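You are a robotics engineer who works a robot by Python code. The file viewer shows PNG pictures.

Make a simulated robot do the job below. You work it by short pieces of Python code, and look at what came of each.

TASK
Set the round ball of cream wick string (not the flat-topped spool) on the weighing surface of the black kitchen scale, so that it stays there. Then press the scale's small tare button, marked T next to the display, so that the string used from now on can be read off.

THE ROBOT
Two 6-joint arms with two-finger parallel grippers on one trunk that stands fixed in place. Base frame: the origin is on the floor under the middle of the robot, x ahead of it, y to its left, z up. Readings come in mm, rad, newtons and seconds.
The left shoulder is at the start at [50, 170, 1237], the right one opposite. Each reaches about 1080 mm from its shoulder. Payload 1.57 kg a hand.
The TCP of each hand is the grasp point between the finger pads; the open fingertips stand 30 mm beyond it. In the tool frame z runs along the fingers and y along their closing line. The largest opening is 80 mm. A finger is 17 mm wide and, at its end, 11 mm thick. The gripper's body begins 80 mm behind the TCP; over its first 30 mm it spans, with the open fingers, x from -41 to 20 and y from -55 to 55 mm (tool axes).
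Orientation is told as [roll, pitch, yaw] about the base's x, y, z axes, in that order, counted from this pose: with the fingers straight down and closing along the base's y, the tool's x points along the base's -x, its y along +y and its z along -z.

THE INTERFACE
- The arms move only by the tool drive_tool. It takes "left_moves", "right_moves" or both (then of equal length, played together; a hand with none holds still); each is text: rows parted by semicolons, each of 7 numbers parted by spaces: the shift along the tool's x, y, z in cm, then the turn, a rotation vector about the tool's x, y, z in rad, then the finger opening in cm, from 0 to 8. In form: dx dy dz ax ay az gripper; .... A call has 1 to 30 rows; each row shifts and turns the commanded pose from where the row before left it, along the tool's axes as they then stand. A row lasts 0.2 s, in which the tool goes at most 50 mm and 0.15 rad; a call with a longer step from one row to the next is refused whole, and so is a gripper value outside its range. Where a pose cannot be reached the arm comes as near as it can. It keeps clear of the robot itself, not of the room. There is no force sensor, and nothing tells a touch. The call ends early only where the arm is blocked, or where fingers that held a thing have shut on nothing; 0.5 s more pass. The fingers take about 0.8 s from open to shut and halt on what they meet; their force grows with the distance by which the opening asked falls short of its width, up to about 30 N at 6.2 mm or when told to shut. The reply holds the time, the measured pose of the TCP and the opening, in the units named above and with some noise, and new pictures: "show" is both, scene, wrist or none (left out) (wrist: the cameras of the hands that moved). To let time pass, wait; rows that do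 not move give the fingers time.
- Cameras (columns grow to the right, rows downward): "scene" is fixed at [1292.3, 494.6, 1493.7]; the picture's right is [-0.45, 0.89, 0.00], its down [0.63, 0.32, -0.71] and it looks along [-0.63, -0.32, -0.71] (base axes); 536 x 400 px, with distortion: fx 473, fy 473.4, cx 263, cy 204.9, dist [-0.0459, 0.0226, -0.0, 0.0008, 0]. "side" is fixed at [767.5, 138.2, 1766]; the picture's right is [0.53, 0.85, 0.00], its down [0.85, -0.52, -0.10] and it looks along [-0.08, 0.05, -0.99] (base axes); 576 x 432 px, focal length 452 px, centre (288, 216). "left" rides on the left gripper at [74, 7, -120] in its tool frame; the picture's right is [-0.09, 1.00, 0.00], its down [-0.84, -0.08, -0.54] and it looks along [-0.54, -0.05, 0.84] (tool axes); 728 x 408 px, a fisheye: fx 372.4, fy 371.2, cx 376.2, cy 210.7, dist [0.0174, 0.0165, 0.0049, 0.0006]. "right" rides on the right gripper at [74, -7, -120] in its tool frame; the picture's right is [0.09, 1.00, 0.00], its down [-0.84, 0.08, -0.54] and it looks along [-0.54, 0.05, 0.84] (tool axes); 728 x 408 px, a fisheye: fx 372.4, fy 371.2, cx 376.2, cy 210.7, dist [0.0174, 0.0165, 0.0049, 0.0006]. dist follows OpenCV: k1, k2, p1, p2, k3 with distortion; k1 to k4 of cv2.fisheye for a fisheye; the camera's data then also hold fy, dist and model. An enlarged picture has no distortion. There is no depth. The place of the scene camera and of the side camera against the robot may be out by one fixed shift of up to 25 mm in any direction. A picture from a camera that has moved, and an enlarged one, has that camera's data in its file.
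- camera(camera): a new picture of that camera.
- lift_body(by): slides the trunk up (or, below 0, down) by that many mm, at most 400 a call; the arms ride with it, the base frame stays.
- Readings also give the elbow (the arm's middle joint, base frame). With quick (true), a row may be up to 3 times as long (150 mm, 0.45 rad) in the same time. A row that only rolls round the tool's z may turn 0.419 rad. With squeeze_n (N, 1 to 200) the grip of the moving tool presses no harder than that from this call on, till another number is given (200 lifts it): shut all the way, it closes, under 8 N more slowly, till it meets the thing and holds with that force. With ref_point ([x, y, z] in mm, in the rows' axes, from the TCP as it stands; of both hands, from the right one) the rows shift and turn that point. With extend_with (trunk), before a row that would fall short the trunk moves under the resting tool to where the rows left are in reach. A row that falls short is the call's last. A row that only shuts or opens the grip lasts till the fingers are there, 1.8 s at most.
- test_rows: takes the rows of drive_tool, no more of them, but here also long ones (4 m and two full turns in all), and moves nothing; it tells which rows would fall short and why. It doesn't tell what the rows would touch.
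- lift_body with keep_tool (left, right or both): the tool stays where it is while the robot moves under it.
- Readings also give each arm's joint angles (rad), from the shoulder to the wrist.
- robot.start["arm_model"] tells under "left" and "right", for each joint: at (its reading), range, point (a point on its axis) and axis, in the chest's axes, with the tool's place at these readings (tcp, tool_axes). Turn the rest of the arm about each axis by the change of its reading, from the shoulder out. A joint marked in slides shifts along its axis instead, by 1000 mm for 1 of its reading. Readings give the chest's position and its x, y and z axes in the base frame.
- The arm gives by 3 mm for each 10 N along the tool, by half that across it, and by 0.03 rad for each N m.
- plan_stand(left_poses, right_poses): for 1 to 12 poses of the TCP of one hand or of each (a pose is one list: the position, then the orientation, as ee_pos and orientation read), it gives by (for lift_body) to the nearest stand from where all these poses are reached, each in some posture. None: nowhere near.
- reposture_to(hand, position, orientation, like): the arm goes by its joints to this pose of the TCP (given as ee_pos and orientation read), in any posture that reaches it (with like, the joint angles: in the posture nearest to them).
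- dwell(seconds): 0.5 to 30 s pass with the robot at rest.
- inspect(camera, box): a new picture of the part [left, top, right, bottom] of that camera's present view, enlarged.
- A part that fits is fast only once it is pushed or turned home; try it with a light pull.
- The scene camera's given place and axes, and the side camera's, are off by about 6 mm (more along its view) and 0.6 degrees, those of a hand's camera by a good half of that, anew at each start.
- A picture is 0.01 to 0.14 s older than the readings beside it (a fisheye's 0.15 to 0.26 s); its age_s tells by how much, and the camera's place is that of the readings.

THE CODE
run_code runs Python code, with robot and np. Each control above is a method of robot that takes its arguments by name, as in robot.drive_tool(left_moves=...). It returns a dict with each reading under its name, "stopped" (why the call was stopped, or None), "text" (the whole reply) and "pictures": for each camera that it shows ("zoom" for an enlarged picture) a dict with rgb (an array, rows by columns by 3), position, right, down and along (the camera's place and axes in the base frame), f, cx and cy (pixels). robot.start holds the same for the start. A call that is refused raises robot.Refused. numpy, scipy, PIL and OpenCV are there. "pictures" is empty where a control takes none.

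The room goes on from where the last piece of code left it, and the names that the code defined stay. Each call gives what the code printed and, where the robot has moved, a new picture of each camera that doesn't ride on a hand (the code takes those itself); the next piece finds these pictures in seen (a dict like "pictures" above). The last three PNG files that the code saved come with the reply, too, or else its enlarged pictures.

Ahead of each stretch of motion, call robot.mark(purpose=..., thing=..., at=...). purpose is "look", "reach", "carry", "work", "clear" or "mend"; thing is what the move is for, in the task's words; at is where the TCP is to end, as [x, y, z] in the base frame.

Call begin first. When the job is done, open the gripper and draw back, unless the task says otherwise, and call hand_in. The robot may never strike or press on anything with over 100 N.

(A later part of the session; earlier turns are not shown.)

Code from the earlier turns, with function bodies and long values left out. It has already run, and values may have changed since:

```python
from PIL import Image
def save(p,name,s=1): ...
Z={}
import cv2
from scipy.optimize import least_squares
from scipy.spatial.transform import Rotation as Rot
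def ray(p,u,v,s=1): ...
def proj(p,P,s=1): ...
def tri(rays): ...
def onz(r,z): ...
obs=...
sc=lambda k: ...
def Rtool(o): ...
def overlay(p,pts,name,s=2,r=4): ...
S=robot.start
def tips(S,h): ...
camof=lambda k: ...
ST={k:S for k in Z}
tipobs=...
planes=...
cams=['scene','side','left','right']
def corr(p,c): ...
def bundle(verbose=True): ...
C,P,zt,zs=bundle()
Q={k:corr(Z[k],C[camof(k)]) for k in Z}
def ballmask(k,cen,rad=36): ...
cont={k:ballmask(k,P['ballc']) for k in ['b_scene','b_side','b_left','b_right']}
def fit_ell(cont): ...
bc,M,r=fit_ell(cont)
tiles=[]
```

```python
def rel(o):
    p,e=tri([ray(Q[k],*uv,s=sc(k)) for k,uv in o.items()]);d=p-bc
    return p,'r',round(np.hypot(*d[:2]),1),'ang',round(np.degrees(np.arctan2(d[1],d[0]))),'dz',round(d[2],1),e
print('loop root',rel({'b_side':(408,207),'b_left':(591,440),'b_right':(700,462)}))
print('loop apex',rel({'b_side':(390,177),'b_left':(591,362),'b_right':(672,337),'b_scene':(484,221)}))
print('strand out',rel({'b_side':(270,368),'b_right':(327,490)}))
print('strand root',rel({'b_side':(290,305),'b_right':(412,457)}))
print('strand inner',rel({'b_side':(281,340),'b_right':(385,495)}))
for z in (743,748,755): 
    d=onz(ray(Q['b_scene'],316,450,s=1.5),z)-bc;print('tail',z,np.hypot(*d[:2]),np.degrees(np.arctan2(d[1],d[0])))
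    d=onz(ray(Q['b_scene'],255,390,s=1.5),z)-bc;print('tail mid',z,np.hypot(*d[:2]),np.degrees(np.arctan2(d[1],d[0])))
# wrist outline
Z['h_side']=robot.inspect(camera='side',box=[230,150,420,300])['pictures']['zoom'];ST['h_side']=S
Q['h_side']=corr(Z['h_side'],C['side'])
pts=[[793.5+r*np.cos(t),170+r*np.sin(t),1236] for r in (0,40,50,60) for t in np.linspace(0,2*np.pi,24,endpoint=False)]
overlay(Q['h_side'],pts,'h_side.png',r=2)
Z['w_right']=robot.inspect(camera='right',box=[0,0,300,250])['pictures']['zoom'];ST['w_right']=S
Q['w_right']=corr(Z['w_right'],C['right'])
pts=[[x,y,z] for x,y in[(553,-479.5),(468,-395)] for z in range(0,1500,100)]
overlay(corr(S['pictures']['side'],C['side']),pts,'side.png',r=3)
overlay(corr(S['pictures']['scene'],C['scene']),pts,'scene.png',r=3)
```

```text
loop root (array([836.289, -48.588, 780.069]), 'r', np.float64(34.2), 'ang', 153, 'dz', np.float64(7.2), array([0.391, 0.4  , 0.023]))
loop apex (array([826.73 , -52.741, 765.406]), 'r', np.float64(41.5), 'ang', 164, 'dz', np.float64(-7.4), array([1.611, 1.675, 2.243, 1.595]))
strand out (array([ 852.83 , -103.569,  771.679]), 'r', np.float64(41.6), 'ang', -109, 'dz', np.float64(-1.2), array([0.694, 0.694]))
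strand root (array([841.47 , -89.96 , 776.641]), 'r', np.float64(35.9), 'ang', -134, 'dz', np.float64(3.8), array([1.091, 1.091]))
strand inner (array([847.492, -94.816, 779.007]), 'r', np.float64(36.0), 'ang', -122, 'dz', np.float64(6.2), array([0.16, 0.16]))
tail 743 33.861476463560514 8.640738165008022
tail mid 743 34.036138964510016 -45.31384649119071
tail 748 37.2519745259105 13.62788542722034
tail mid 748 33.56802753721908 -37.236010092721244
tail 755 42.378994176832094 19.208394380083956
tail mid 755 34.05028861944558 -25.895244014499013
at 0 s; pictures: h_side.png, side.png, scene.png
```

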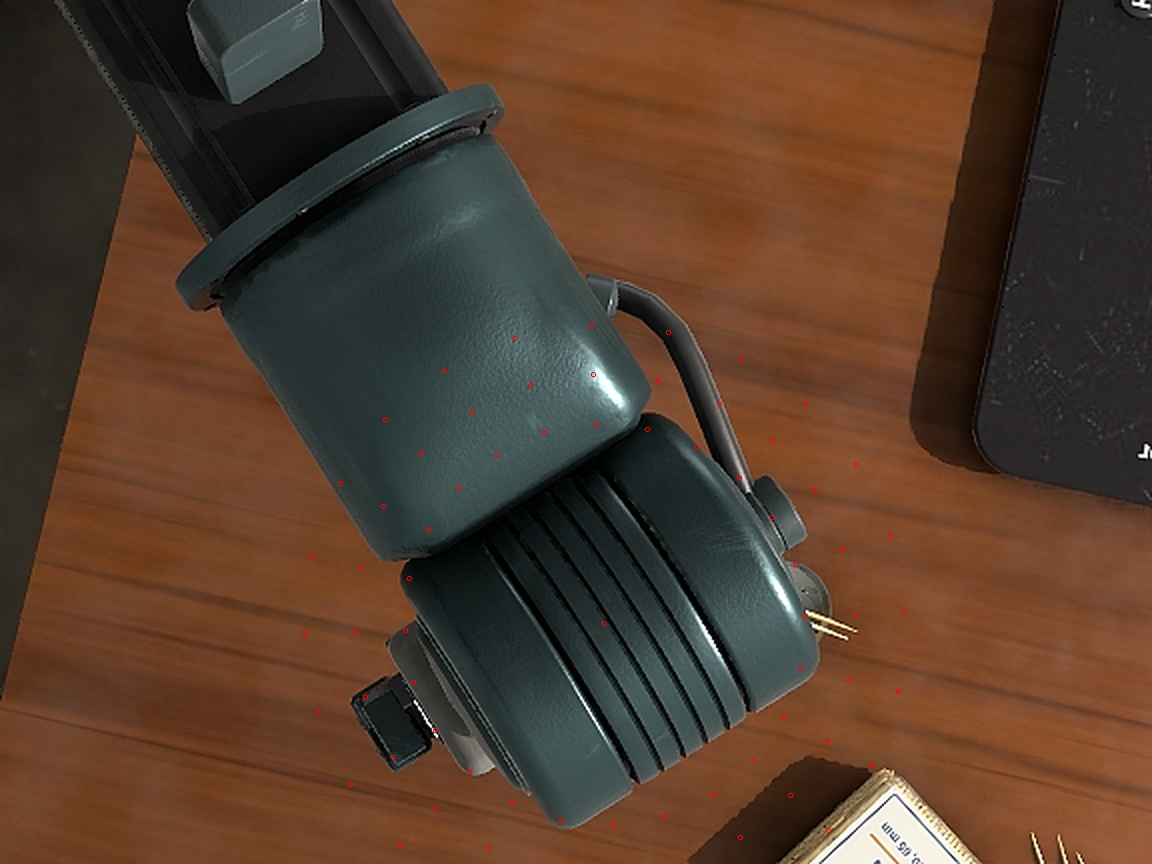

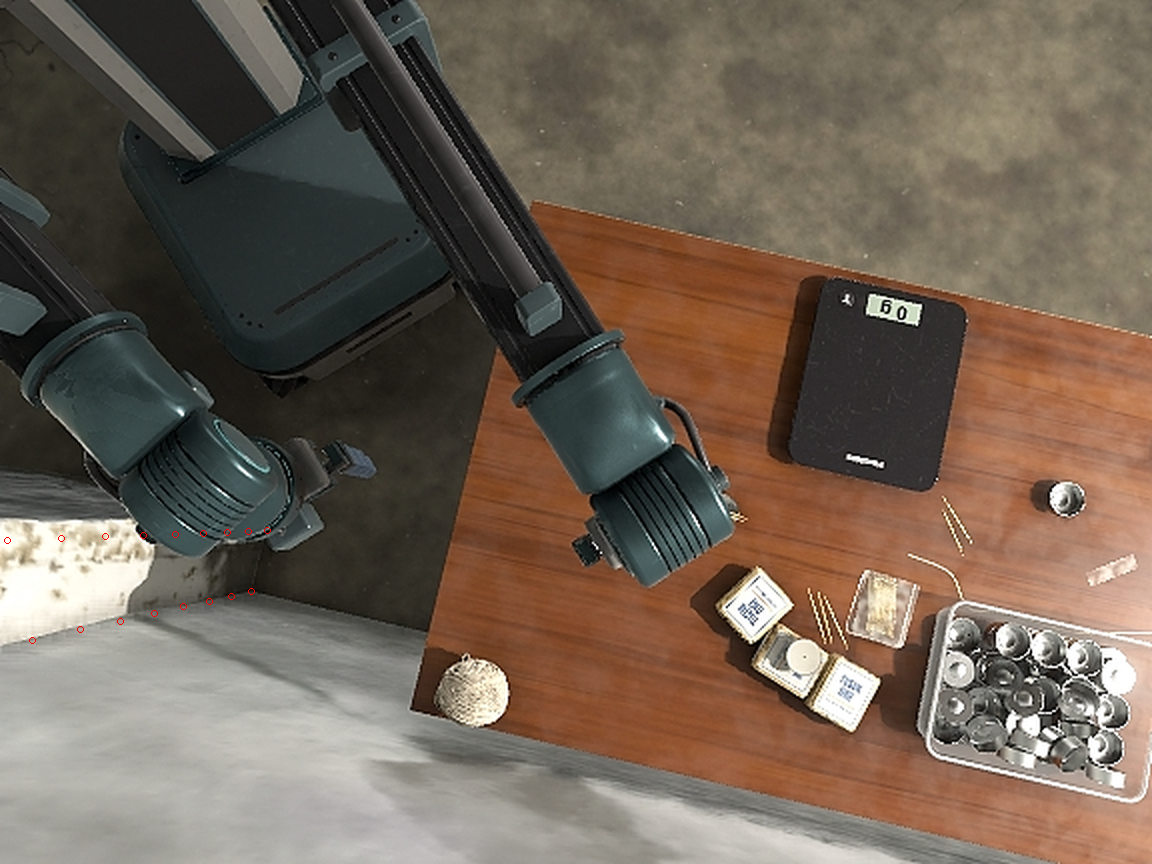

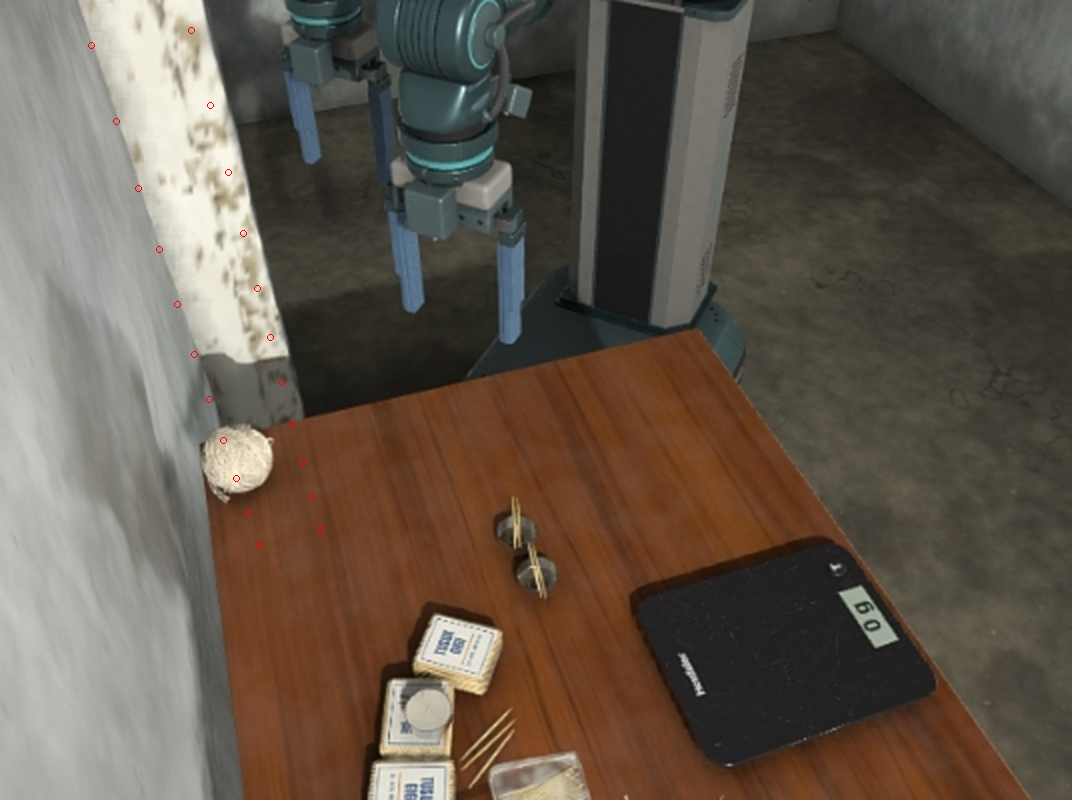

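```python
Z['w_left']=robot.inspect(camera='left',box=[0,80,260,408])['pictures']['zoom']
Z['w2_side']=robot.inspect(camera='side',box=[130,300,330,432])['pictures']['zoom']
Z['w_scene']=robot.inspect(camera='scene',box=[0,120,180,300])['pictures']['zoom']
for k in ['w_left','w2_side','w_scene']: ST[k]=S;Q[k]=corr(Z[k],C[camof(k)])
tt=np.array([1,1,0])/2**.5; nn=np.array([-1,1,0])/2**.5
def projv(p,W):
    q=W-p['position'];z=q@p['along']
    return (p['f']*(q@p['right'])/z+p['cx']).astype(np.float32),(p['f']*(q@p['down'])/z+p['cy']).astype(np.float32)
a,z=np.meshgrid(np.arange(-250,250,1.),np.arange(1000,450,-1.))
def rect(k,d):
    W=np.array([bc[0],bc[1],0])-d*nn+a[...,None]*tt+z[...,None]*np.array([0,0,1.])
    return cv2.remap(Q[k]['rgb'].astype(np.uint8),*projv(Q[k],W),cv2.INTER_LINEAR)
ks=['w_left','f_right','w2_side','w_scene']
t=[rect(k,71) for k in ks]
for im in t:
    im[::50,::4]=(255,0,0); im[::4,::50]=(255,0,0)
Image.fromarray(np.vstack([np.hstack(t[:2]),np.hstack(t[2:])])).save('wall.png')
```

```text
at 0 s; pictures: wall.png
```

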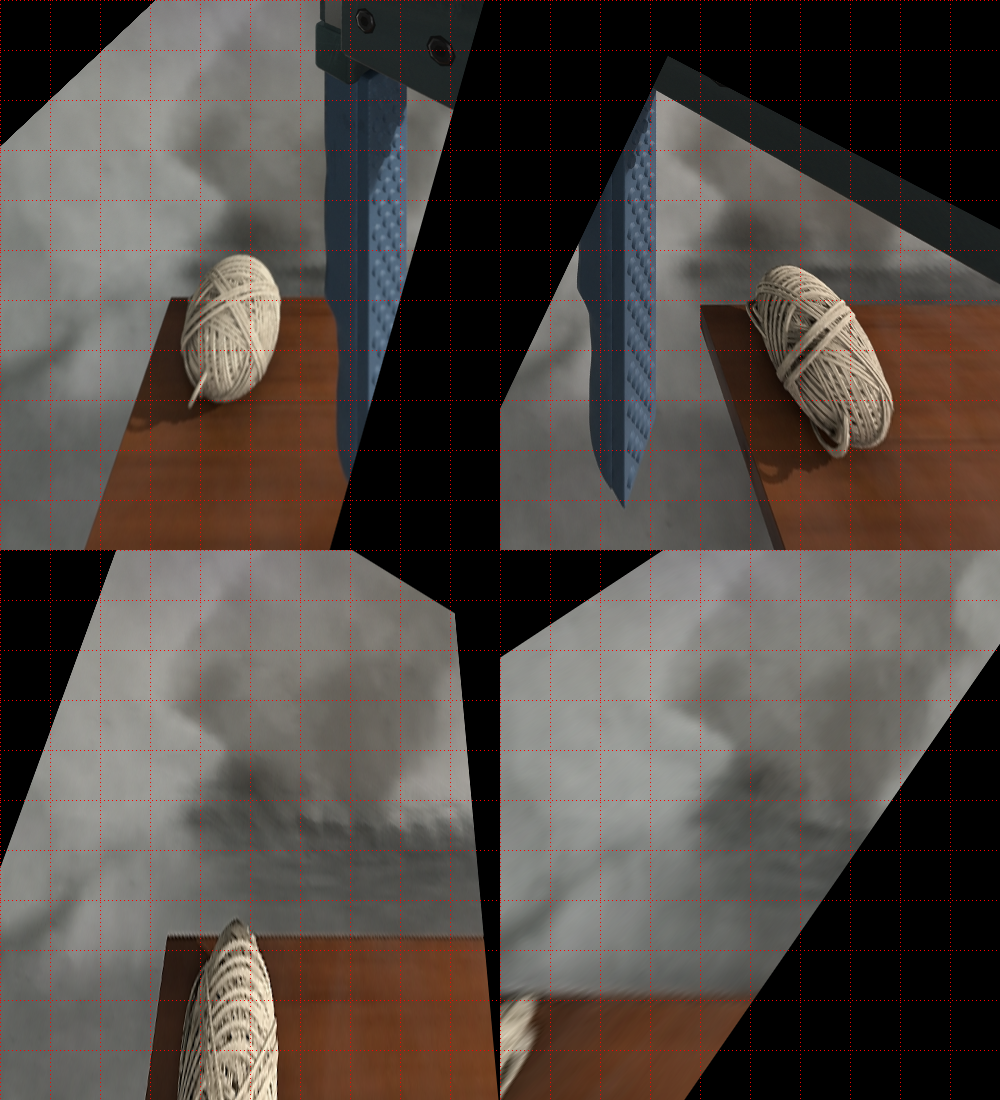

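```python
for uv in [(352,695),(398,770)]:
    print([onz(ray(Q['h_side'],*uv,s=2),z)-np.array(S['left_ee_pos']) for z in (1095,1120)])
def mj(n):
    s=np.linspace(0,1,n+1);return (1-np.cos(np.pi*s))/2
def rows_xy(st,h,xy,yaw,n,g,g0=None,prof=None):
    p0=np.array(st[h+'_ee_pos'][:2]);y0=st[h+'_orientation'][2]
    if yaw is None: yaw=y0
    s=mj(n) if prof is None else prof;out=[]
    for i in range(n):
        d=np.r_[(np.array(xy)-p0)*(s[i+1]-s[i]),0]
        R=Rtool([0,0,y0+(yaw-y0)*s[i]]);dt=R.T@d/10
        gi=g if g0 is None else g0+(g-g0)*s[i+1]
        out.append(f"{dt[0]:.4f} {dt[1]:.4f} 0 0 0 {-(yaw-y0)*(s[i+1]-s[i]):.5f} {gi:.2f}")
    return ';'.join(out)
yawg=np.radians(27)
L=rows_xy(S,'left',[866.3,-64.3],yawg,12,8)
Rr=rows_xy(S,'right',[615,-158],None,12,8,prof=np.r_[mj(7),np.ones(5)])
print(L);print(Rr)
print(robot.test_rows(left_moves=L,right_moves=Rr)['text'])
cs=[onz(ray(Q['s_side'],*uv,s=2),zs) for uv in [(372,52),(900,163),(775,845),(237,727)]]
print(cs,np.mean(cs,0))
```

```text
[array([-12.863, -53.509,  81.   ]), array([-13.278, -52.996, 106.   ])]
[array([  9.252, -53.644,  81.   ]), array([  8.005, -53.126, 106.   ])]
-0.1237 -0.3994 0 0 0 -0.00805 8.00;-0.3534 -1.1739 0 0 0 -0.02359 8.00;-0.5179 -1.8801 0 0 0 -0.03752 8.00;-0.5826 -2.4737 0 0 0 -0.04890 8.00;-0.5368 -2.9105 0 0 0 -0.05695 8.00;-0.3974 -3.1510 0 0 0 -0.06111 8.00;-0.2042 -3.1694 0 0 0 -0.06111 8.00;-0.0095 -2.9595 0 0 0 -0.05695 8.00;0.1365 -2.5378 0 0 0 -0.04890 8.00;0.1998 -1.9398 0 0 0 -0.03752 8.00;0.1712 -1.2139 0 0 0 -0.02359 8.00;0.0682 -0.4125 0 0 0 -0.00805 8.00
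0.1045 -0.5510 0 0 0 -0.00000 8.00;0.2929 -1.5439 0 0 0 -0.00000 8.00;0.4232 -2.2310 0 0 0 -0.00000 8.00;0.4698 -2.4762 0 0 0 -0.00000 8.00;0.4232 -2.2310 0 0 0 -0.00000 8.00;0.2929 -1.5439 0 0 0 -0.00000 8.00;0.1045 -0.5510 0 0 0 -0.00000 8.00;0.0000 0.0000 0 0 0 -0.00000 8.00;0.0000 0.0000 0 0 0 -0.00000 8.00;0.0000 0.0000 0 0 0 -0.00000 8.00;0.0000 0.0000 0 0 0 -0.00000 8.00;0.0000 0.0000 0 0 0 -0.00000 8.00
every row is in reach
[array([683.67 , 508.239, 759.766]), array([800.648, 627.978, 759.766]), array([955.634, 475.527, 759.766]), array([838.142, 356.134, 759.766])] [819.523 491.969 759.766]
at 0 s; pictures: scene, side
```

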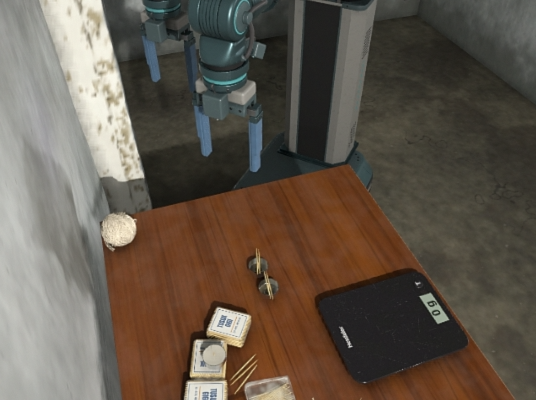

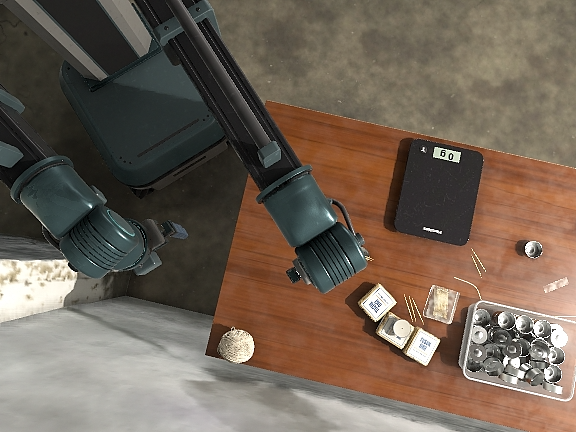

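```python
robot.mark(purpose='reach',thing='round ball of cream wick string',at=[866,-64,786])
S1=robot.drive_tool(left_moves=L,right_moves=Rr,show='wrist')
print(S1['text'])
save(S1['pictures']['left'],'left.png',1.5)
```

```text
time_s: 3.0
left_ee_pos: [866.9, -64.4, 1013.9]
left_orientation: [-0.003, 0.002, 0.469]
left_finger_gap: 79.8
left_joint angles: [-0.279, 0.0, 0.209, 0.237, 0.003, -1.569, 0.749]
left_elbow: [768.6, -34.1, 1237.6]
right_ee_pos: [614.7, -160.1, 1014.9]
right_orientation: [0.0, 0.003, 0.001]
right_finger_gap: 79.9
right_joint angles: [-0.019, 0.0, 0.094, 0.07, 0.0, -1.571, 0.019]
right_elbow: [510.6, -162.6, 1235.9]
left joints allow a turn about the tool's z of: [3.665, -2.269]
right joints allow a turn about the tool's z of: [2.967, -2.967]
trunk travel left (down, up): [-742.0, 228.0]
chest position: [2.7, -0.7, 1236.4]
chest axes: [[1.0, 0.0, -0.0016], [0.0, 1.0, 0.0003], [0.0016, -0.0003, 1.0]]
at 3 s; pictures: scene, side, left.png
```

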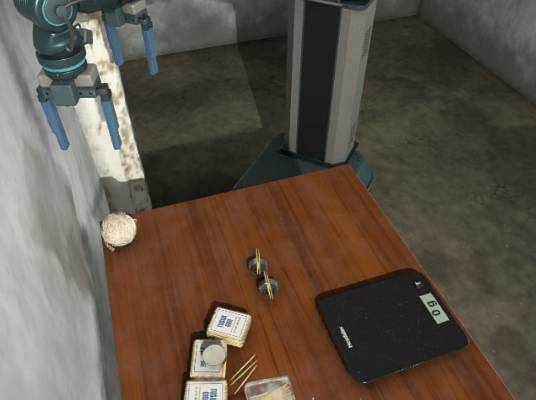

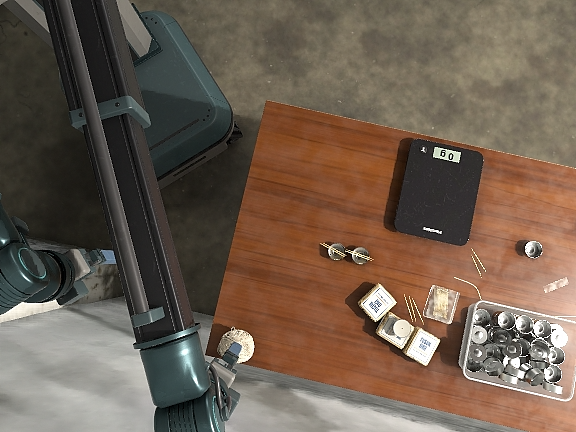

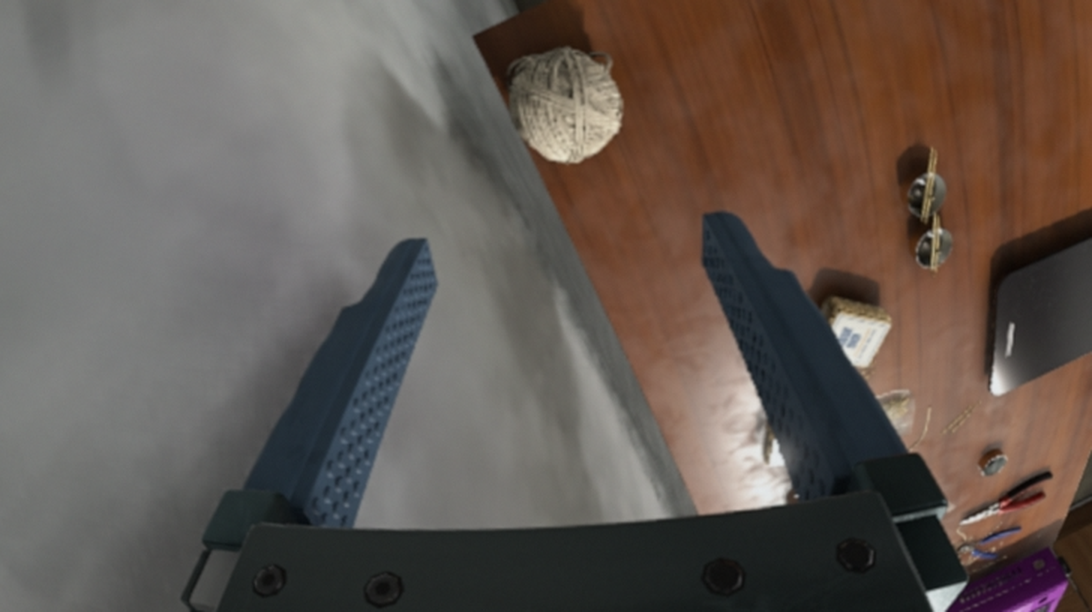

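```python
def zoom(k,box,st):
    Z[k]=robot.inspect(camera=camof(k),box=box)['pictures']['zoom'];ST[k]=st;Q[k]=corr(Z[k],C[camof(k)]);return Q[k]
def fingerpath(st,zs_):
    Pp=np.array(st['left_ee_pos']);R=Rtool(st['left_orientation'])
    out=[]
    for z in zs_:
        for sy in(-1,1):
            for x in np.linspace(-8.5,8.5,5):
                W=Pp+R@np.array([x,sy*40,20]);W[2]=z;out.append(W)
    return out
p=zoom('g1_left',[300,5,450,125],S1)
overlay(p,fingerpath(S1,[773,756])+[bc,P['corner']],'g1.png',r=3)
```

```text
at 3 s; pictures: g1.png
```

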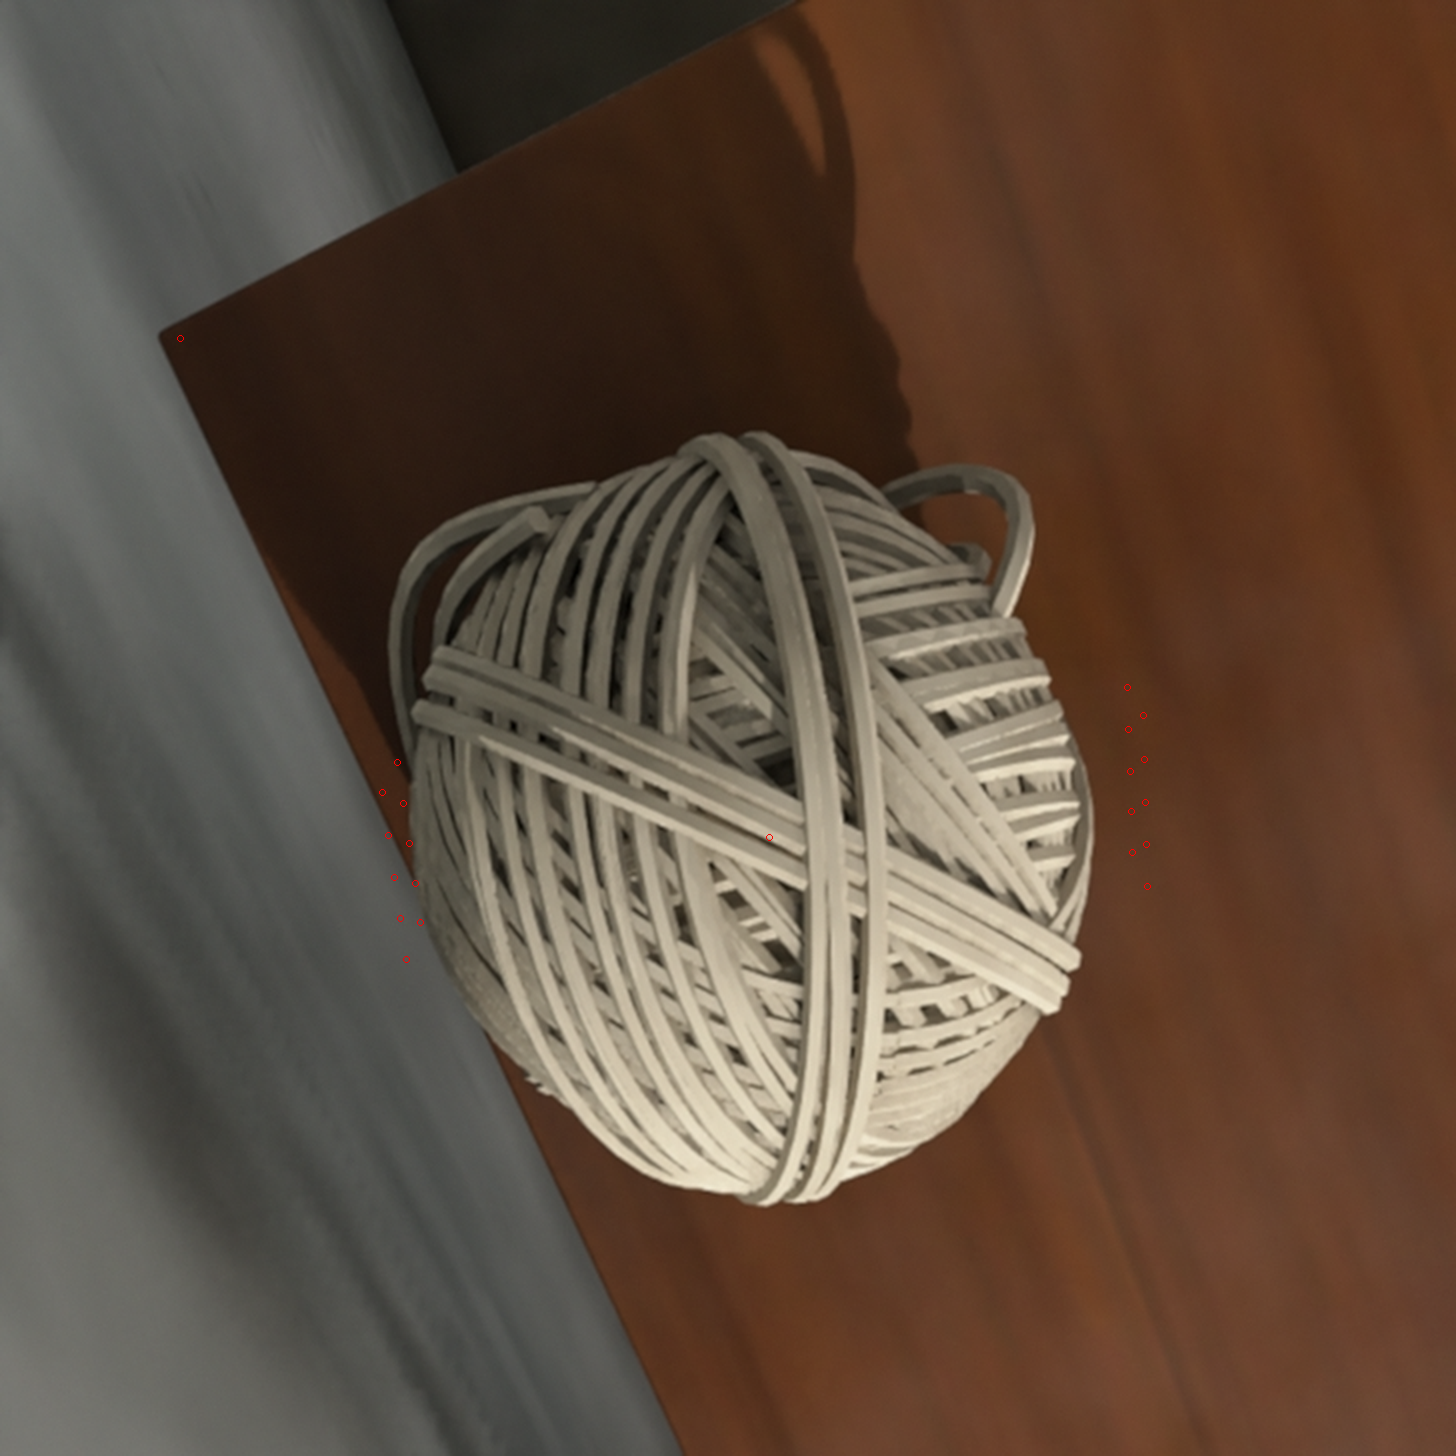

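```python
S2=robot.lift_body(by=-180)
print(S2['text'])
p=zoom('g2_left',[255,40,505,260],S2)
overlay(p,fingerpath(S2,[773,756])+[bc,P['corner']],'g2.png',r=3)
p=zoom('g2_scene',[50,130,190,270],S2)
overlay(p,tips(S2,'left'),'g2s.png',r=2)
```

```text
time_s: 5.6
left_ee_pos: [867.2, -64.6, 835.0]
left_orientation: [-0.003, 0.002, 0.469]
left_finger_gap: 79.8
left_joint angles: [-0.279, 0.0, 0.209, 0.237, 0.003, -1.569, 0.749]
left_elbow: [767.6, -36.7, 1055.0]
right_ee_pos: [615.8, -160.4, 835.4]
right_orientation: [0.002, 0.003, 0.001]
right_finger_gap: 79.9
right_joint angles: [-0.019, 0.0, 0.094, 0.07, 0.0, -1.571, 0.017]
right_elbow: [511.9, -161.1, 1056.1]
trunk travel left (down, up): [-562.0, 408.0]
chest position: [1.2, 0.8, 1055.9]
chest axes: [[1.0, 0.0, -0.0015], [0.0, 1.0, 0.0003], [0.0015, -0.0003, 1.0]]
at 6 s; pictures: scene, side, g2.png, g2s.png
```

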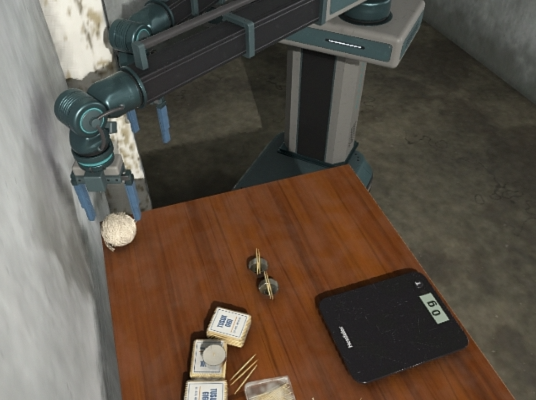

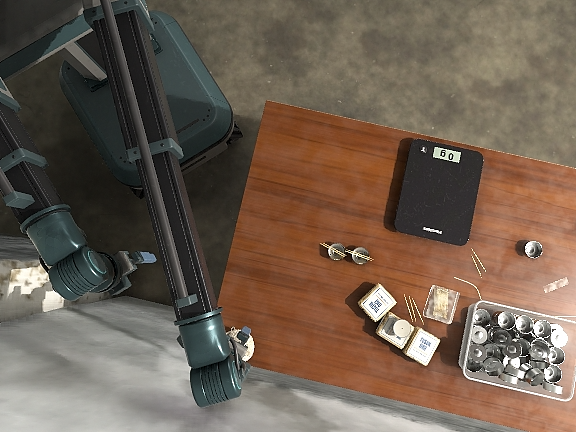

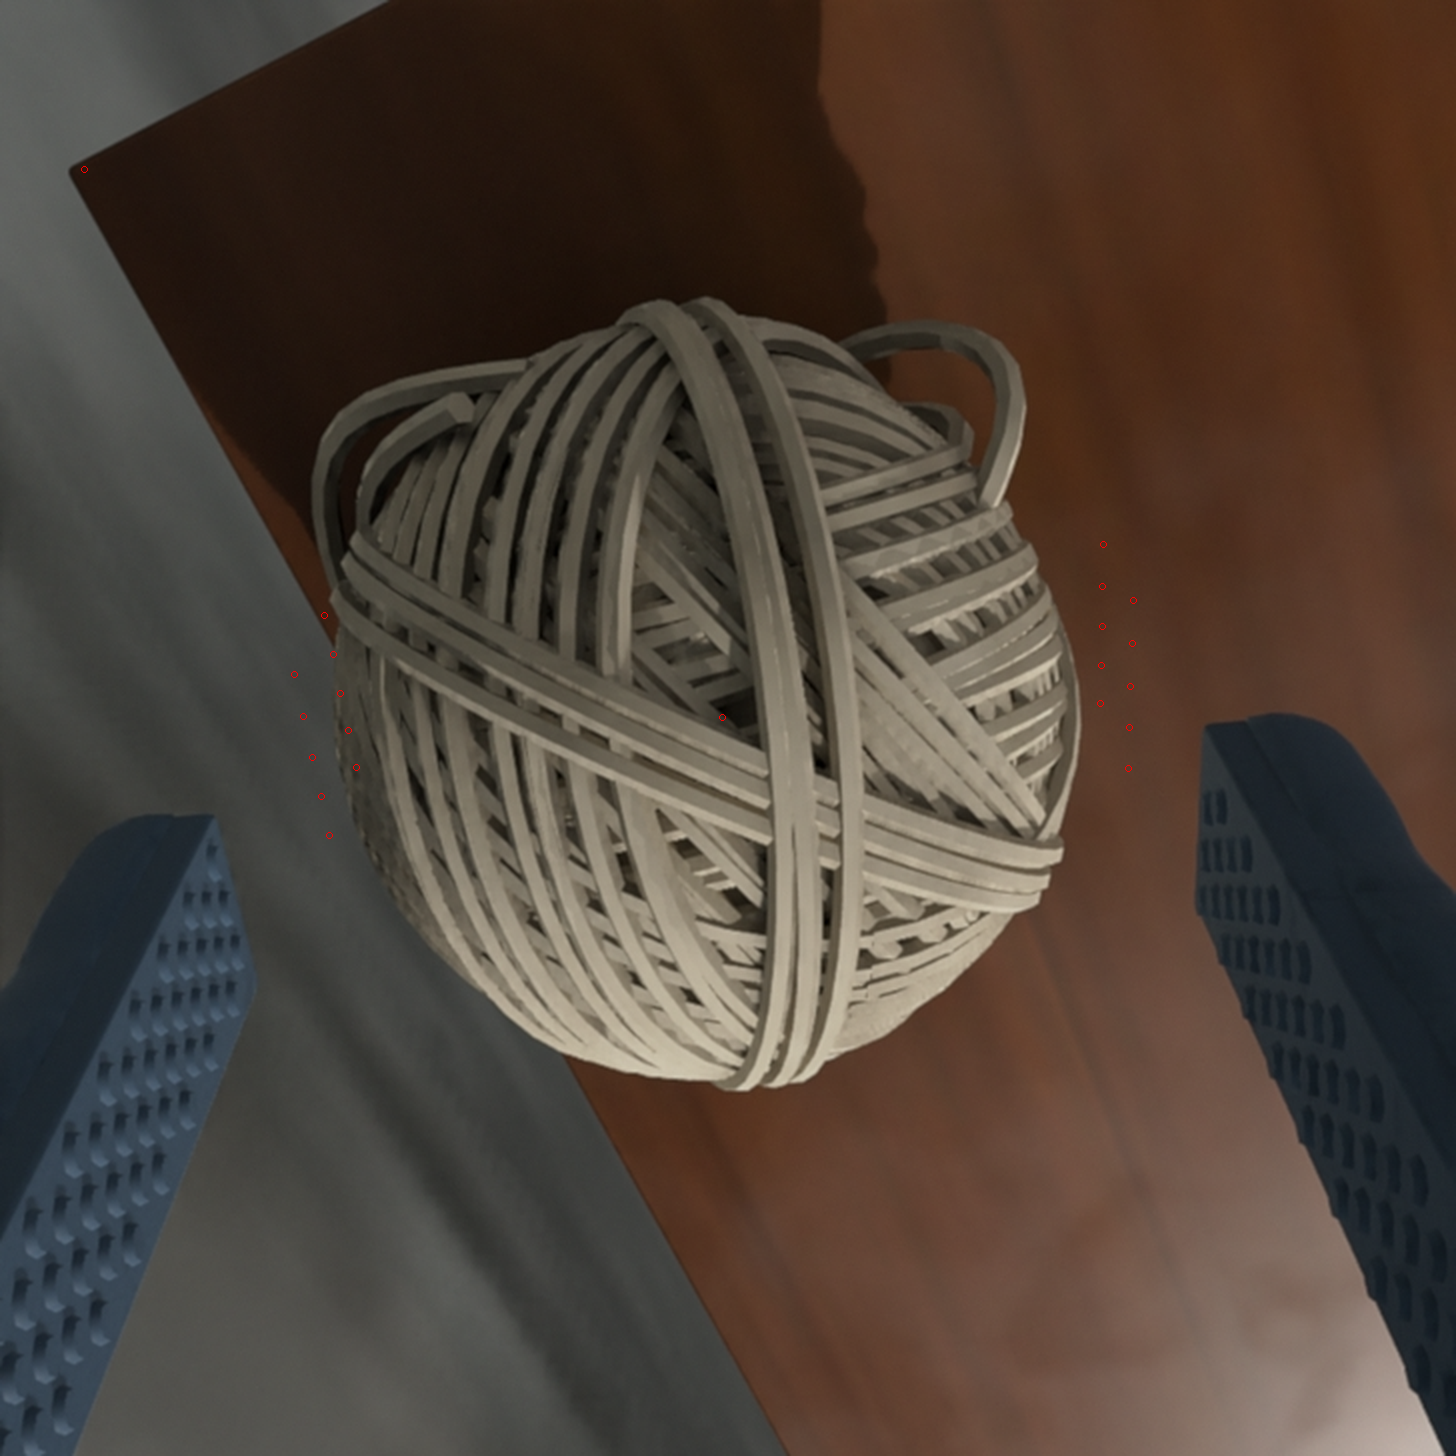

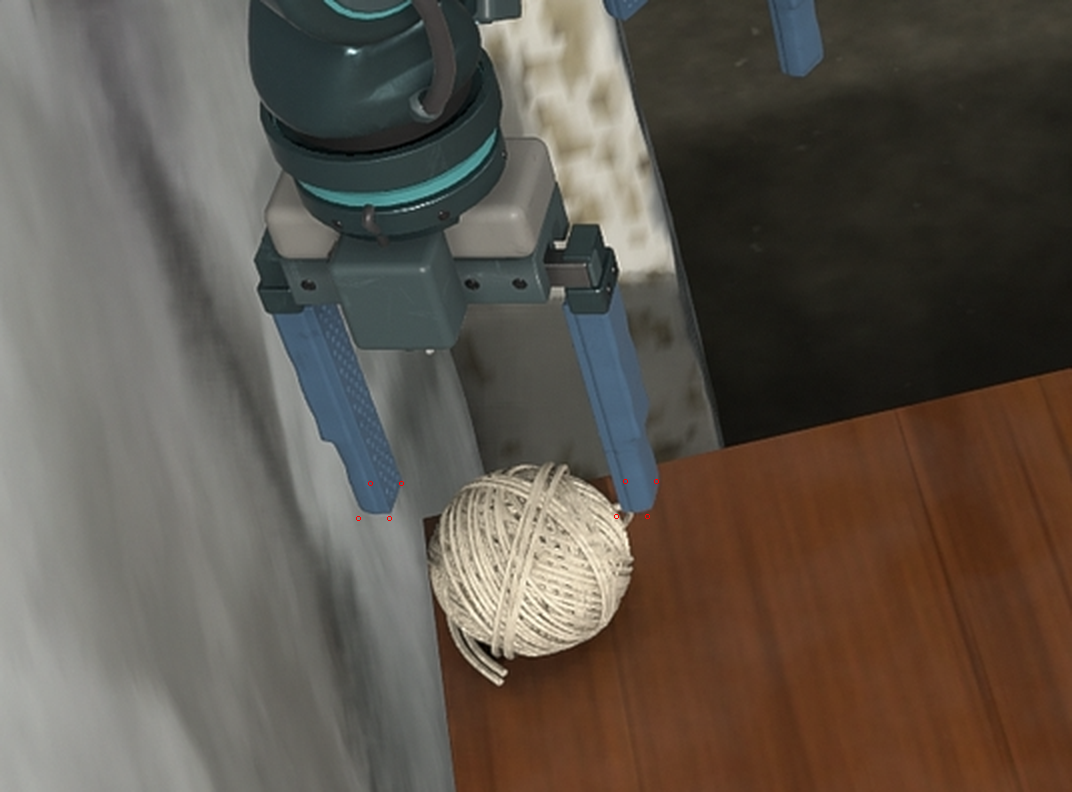

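```python
S3=robot.lift_body(by=-49)
print(S3['left_ee_pos'],S3['left_orientation'],S3['stopped'])
p=zoom('g3_left',[235,50,525,320],S3)
overlay(p,fingerpath(S3,[773])+[bc,P['corner']],'g3.png',s=1.5,r=3)
p=zoom('g3_scene',[80,190,170,270],S3)
save(p,'g3s.png',1.5)
```

```text
[864.9, -64.4, 786.2] [-0.003, 0.002, 0.469] None
at 7 s; pictures: scene, side, g3.png, g3s.png
```

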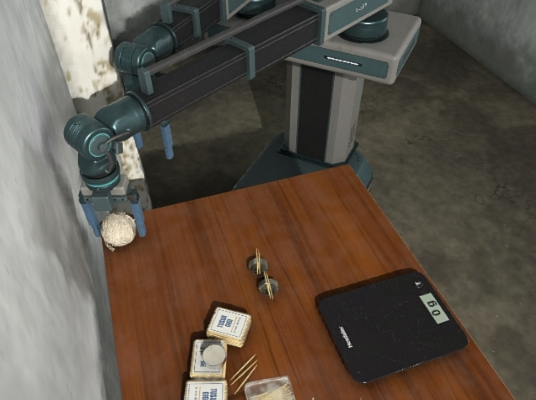

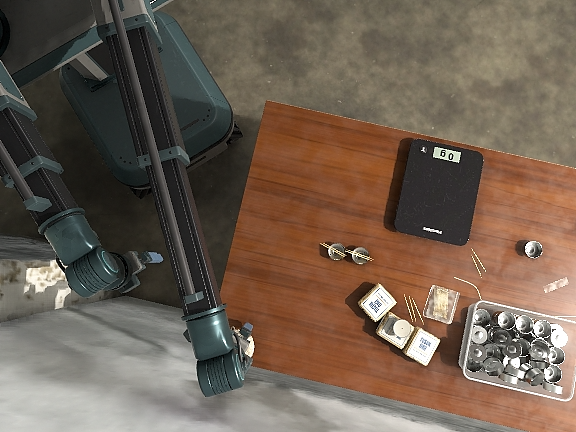

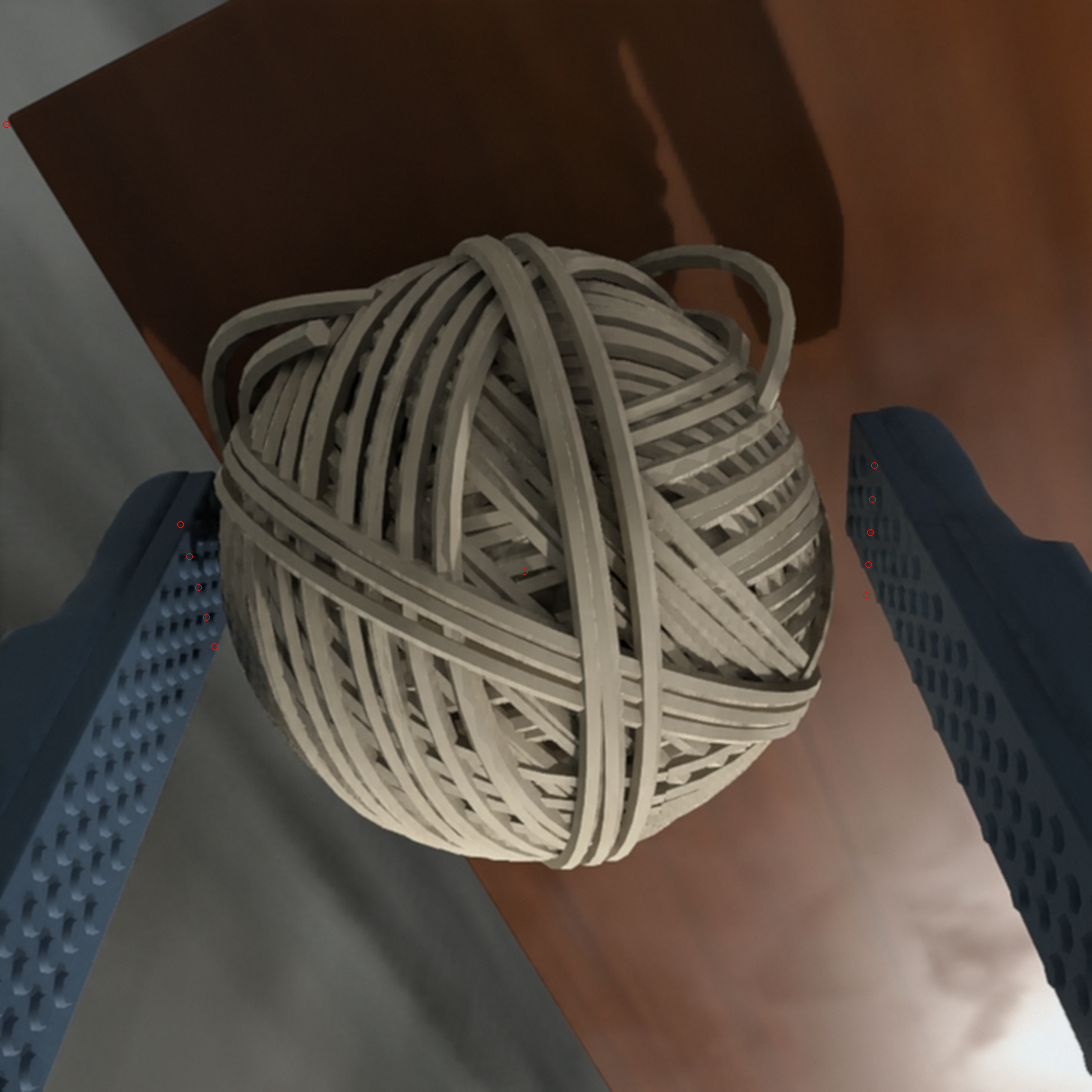

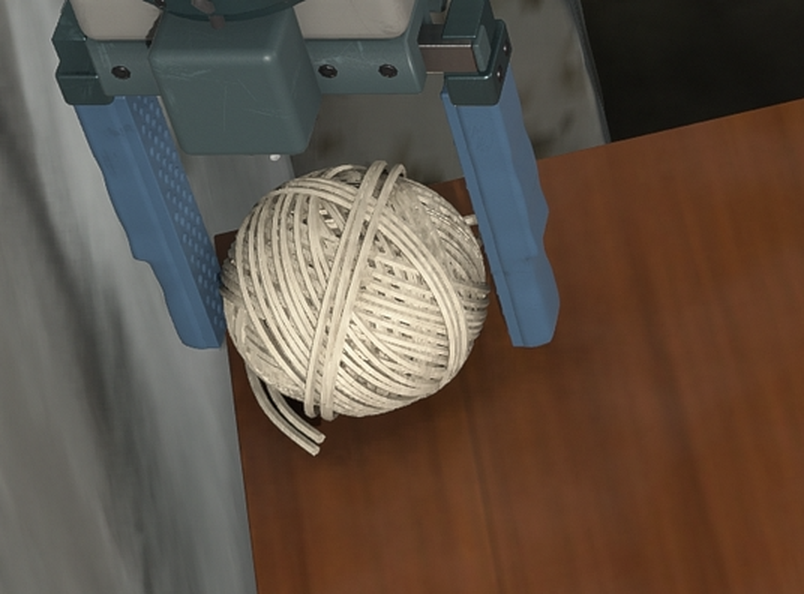

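```python
S4=robot.drive_tool(left_moves='0 0 0 0 0 0 0',squeeze_n=12)
print(S4['text'])
p=zoom('g4_left',[235,50,525,320],S4);save(p,'g4.png',1.2)
if S4['left_finger_gap']>60 and not S4['stopped']:
    robot.mark(purpose='carry',thing='round ball of cream wick string',at=[832,480,805])
    S5=robot.lift_body(by=75)
    print(S5['text'])
    p=zoom('g5_left',[235,50,525,320],S5);save(p,'g5.png',1.2)
```

```text
time_s: 9.6
left_ee_pos: [866.5, -63.5, 786.1]
left_orientation: [0.0, 0.005, 0.467]
left_finger_gap: 56.5
left_joint angles: [-0.279, 0.0, 0.211, 0.237, 0.002, -1.573, 0.747]
left_elbow: [769.5, -34.2, 1006.6]
right_ee_pos: [614.0, -159.5, 785.5]
right_orientation: [0.0, 0.003, 0.001]
right_finger_gap: 79.9
right_joint angles: [-0.019, 0.0, 0.094, 0.07, 0.0, -1.571, 0.019]
right_elbow: [514.0, -162.4, 1008.8]
left joints allow a turn about the tool's z of: [3.665, -2.269]
trunk travel left (down, up): [-513.0, 457.0]
chest position: [1.7, -0.5, 1007.6]
chest axes: [[1.0, 0.0, -0.0015], [0.0, 1.0, 0.0004], [0.0015, -0.0004, 1.0]]
at 10 s; pictures: scene, side, g4.png
```

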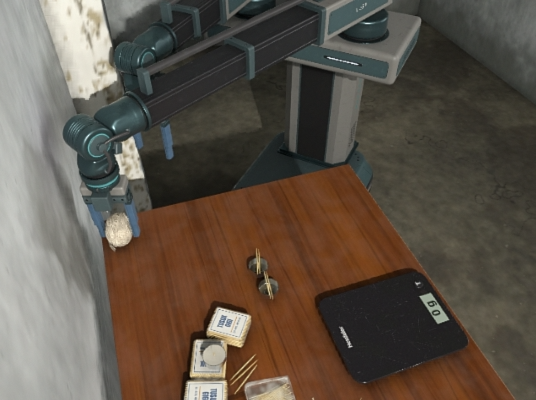

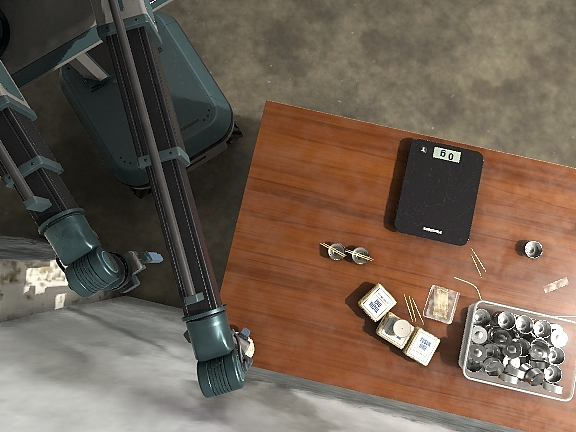

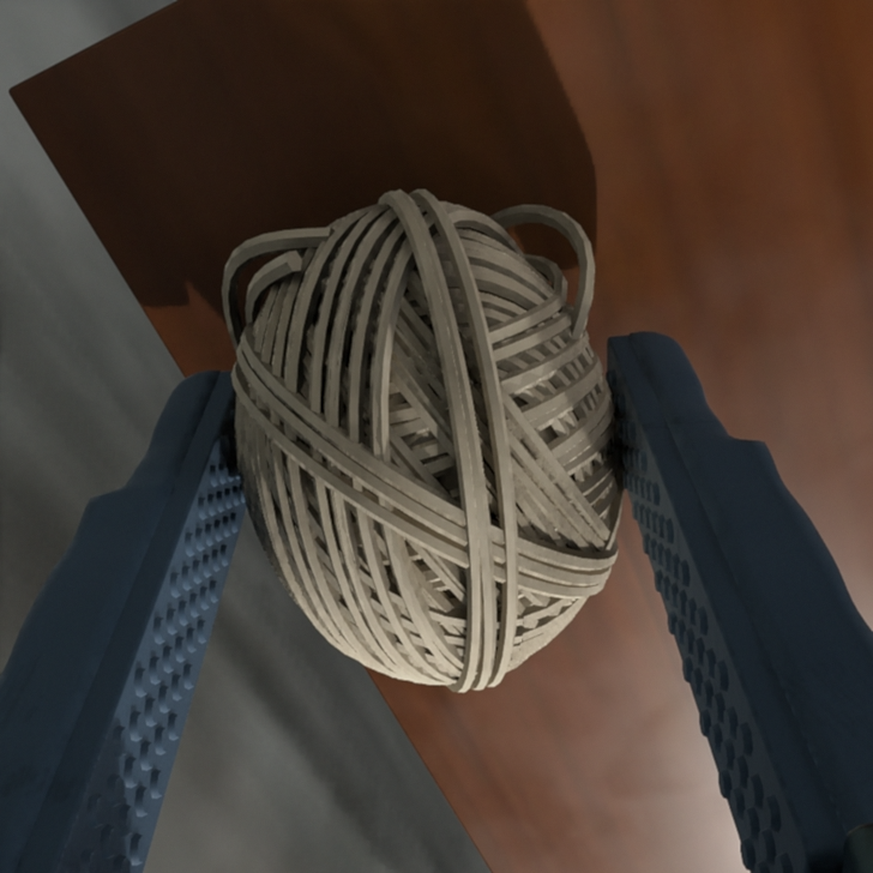

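```python
robot.mark(purpose='carry',thing='round ball of cream wick string',at=[832,480,805])
S5=robot.lift_body(by=75)
print(S5['text'])
p=zoom('g5_left',[235,50,525,320],S5);save(p,'g5.png',1.2)
p=zoom('g5_scene',[50,130,190,270],S5);save(p,'g5s.png',1.5)
```

```text
time_s: 11.0
left_ee_pos: [866.9, -64.5, 858.9]
left_orientation: [0.003, -0.003, 0.469]
left_finger_gap: 53.0
left_joint angles: [-0.281, 0.0, 0.211, 0.237, -0.003, -1.569, 0.749]
left_elbow: [768.8, -39.4, 1080.9]
right_ee_pos: [614.7, -159.0, 859.4]
right_orientation: [0.0, 0.003, 0.001]
right_finger_gap: 79.9
right_joint angles: [-0.019, 0.0, 0.094, 0.07, 0.0, -1.571, 0.019]
right_elbow: [511.5, -162.0, 1083.6]
trunk travel left (down, up): [-588.0, 382.0]
chest position: [2.0, -0.1, 1082.5]
chest axes: [[1.0, 0.0, -0.0018], [0.0, 1.0, 0.0004], [0.0018, -0.0004, 1.0]]
at 11 s; pictures: scene, side, g5.png, g5s.png
```

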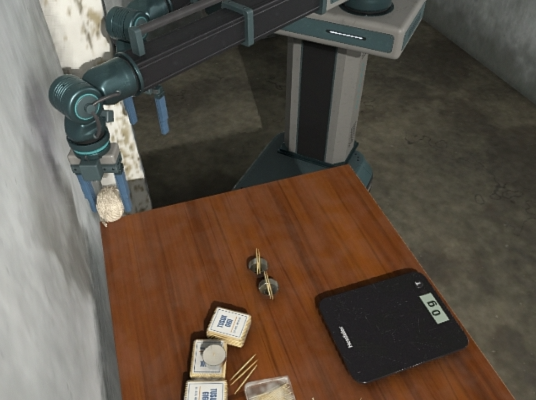

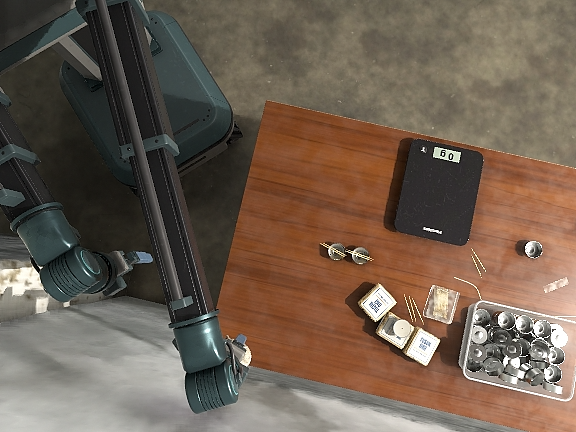

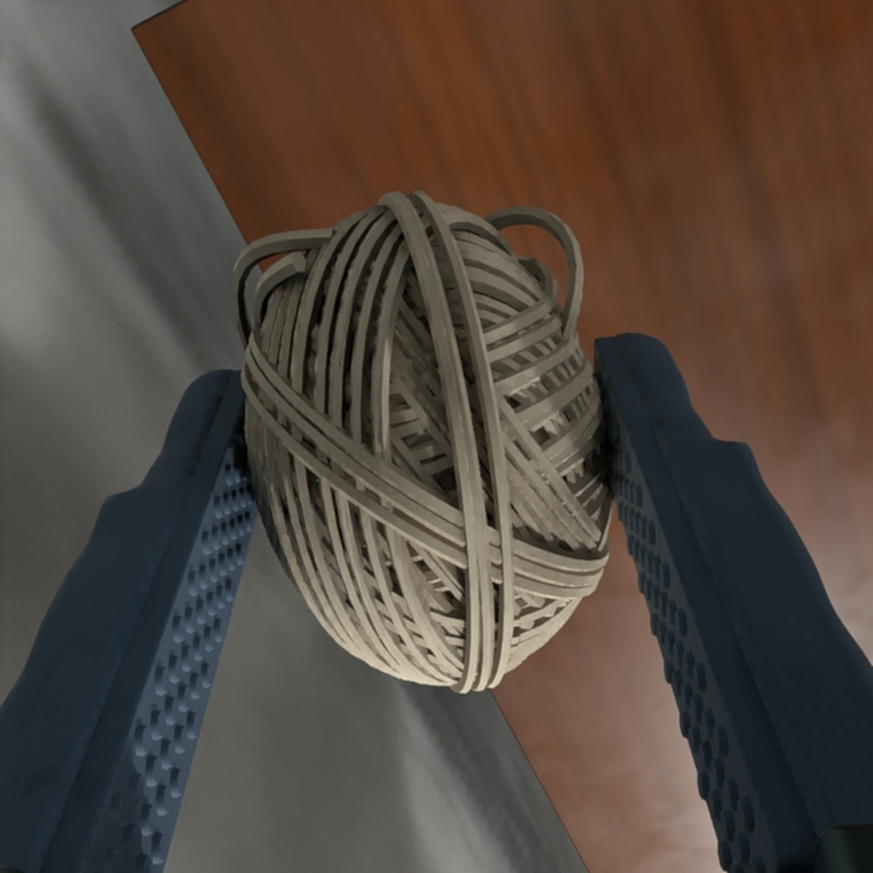

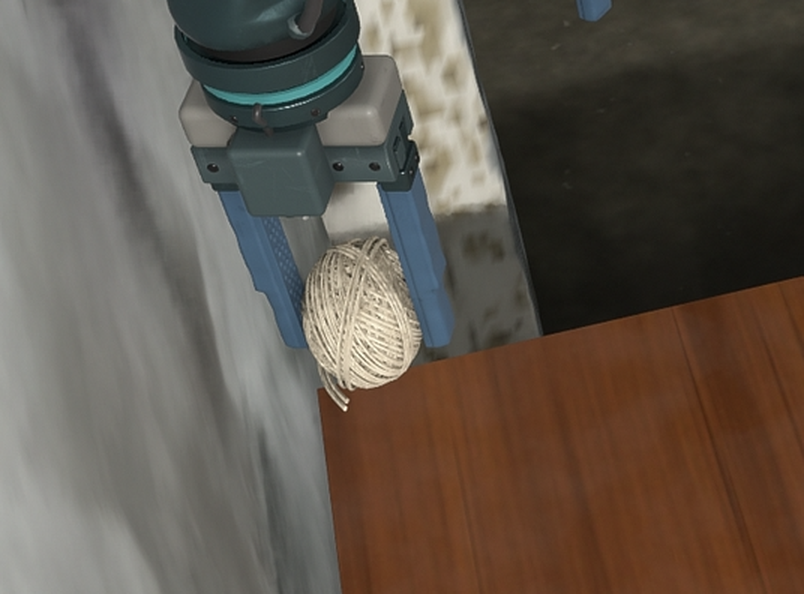

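```python
L=rows_xy(S5,'left',[831,481],None,20,0)
t=robot.test_rows(left_moves=L)['text'];print(t)
if 'every row is in reach' in t:
    S6=robot.drive_tool(left_moves=L,show='wrist')
    print(S6['text'])
    p=zoom('g6_left',[170,0,610,340],S6)
    overlay(p,[P[n] for n in ['T','d1','d2','d3','d4','mark','r1','r2']]+cs+[[831,481,zs]],'g6.png',r=3)
    p=zoom('g6_scene',[305,215,485,390],S6);overlay(p,tips(S6,'left'),'g6s.png',r=2)
```

```text
every row is in reach
time_s: 15.3
left_ee_pos: [828.6, 482.5, 860.0]
left_orientation: [0.002, -0.003, 0.469]
left_finger_gap: 53.0
left_joint angles: [0.38, 0.0, 0.208, 0.23, -0.002, -1.567, 0.087]
left_elbow: [735.9, 444.0, 1084.1]
right_ee_pos: [613.6, -159.4, 860.3]
right_orientation: [0.0, 0.003, 0.001]
right_finger_gap: 79.9
right_joint angles: [-0.019, 0.0, 0.094, 0.07, 0.0, -1.571, 0.019]
right_elbow: [511.5, -162.0, 1083.6]
left joints allow a turn about the tool's z of: [2.967, -2.793]
trunk travel left (down, up): [-588.0, 382.0]
chest position: [2.4, 0.8, 1080.8]
chest axes: [[1.0, 0.0, -0.0016], [0.0, 1.0, -0.0006], [0.0016, 0.0006, 1.0]]
at 15 s; pictures: scene, side, g6.png, g6s.png
```

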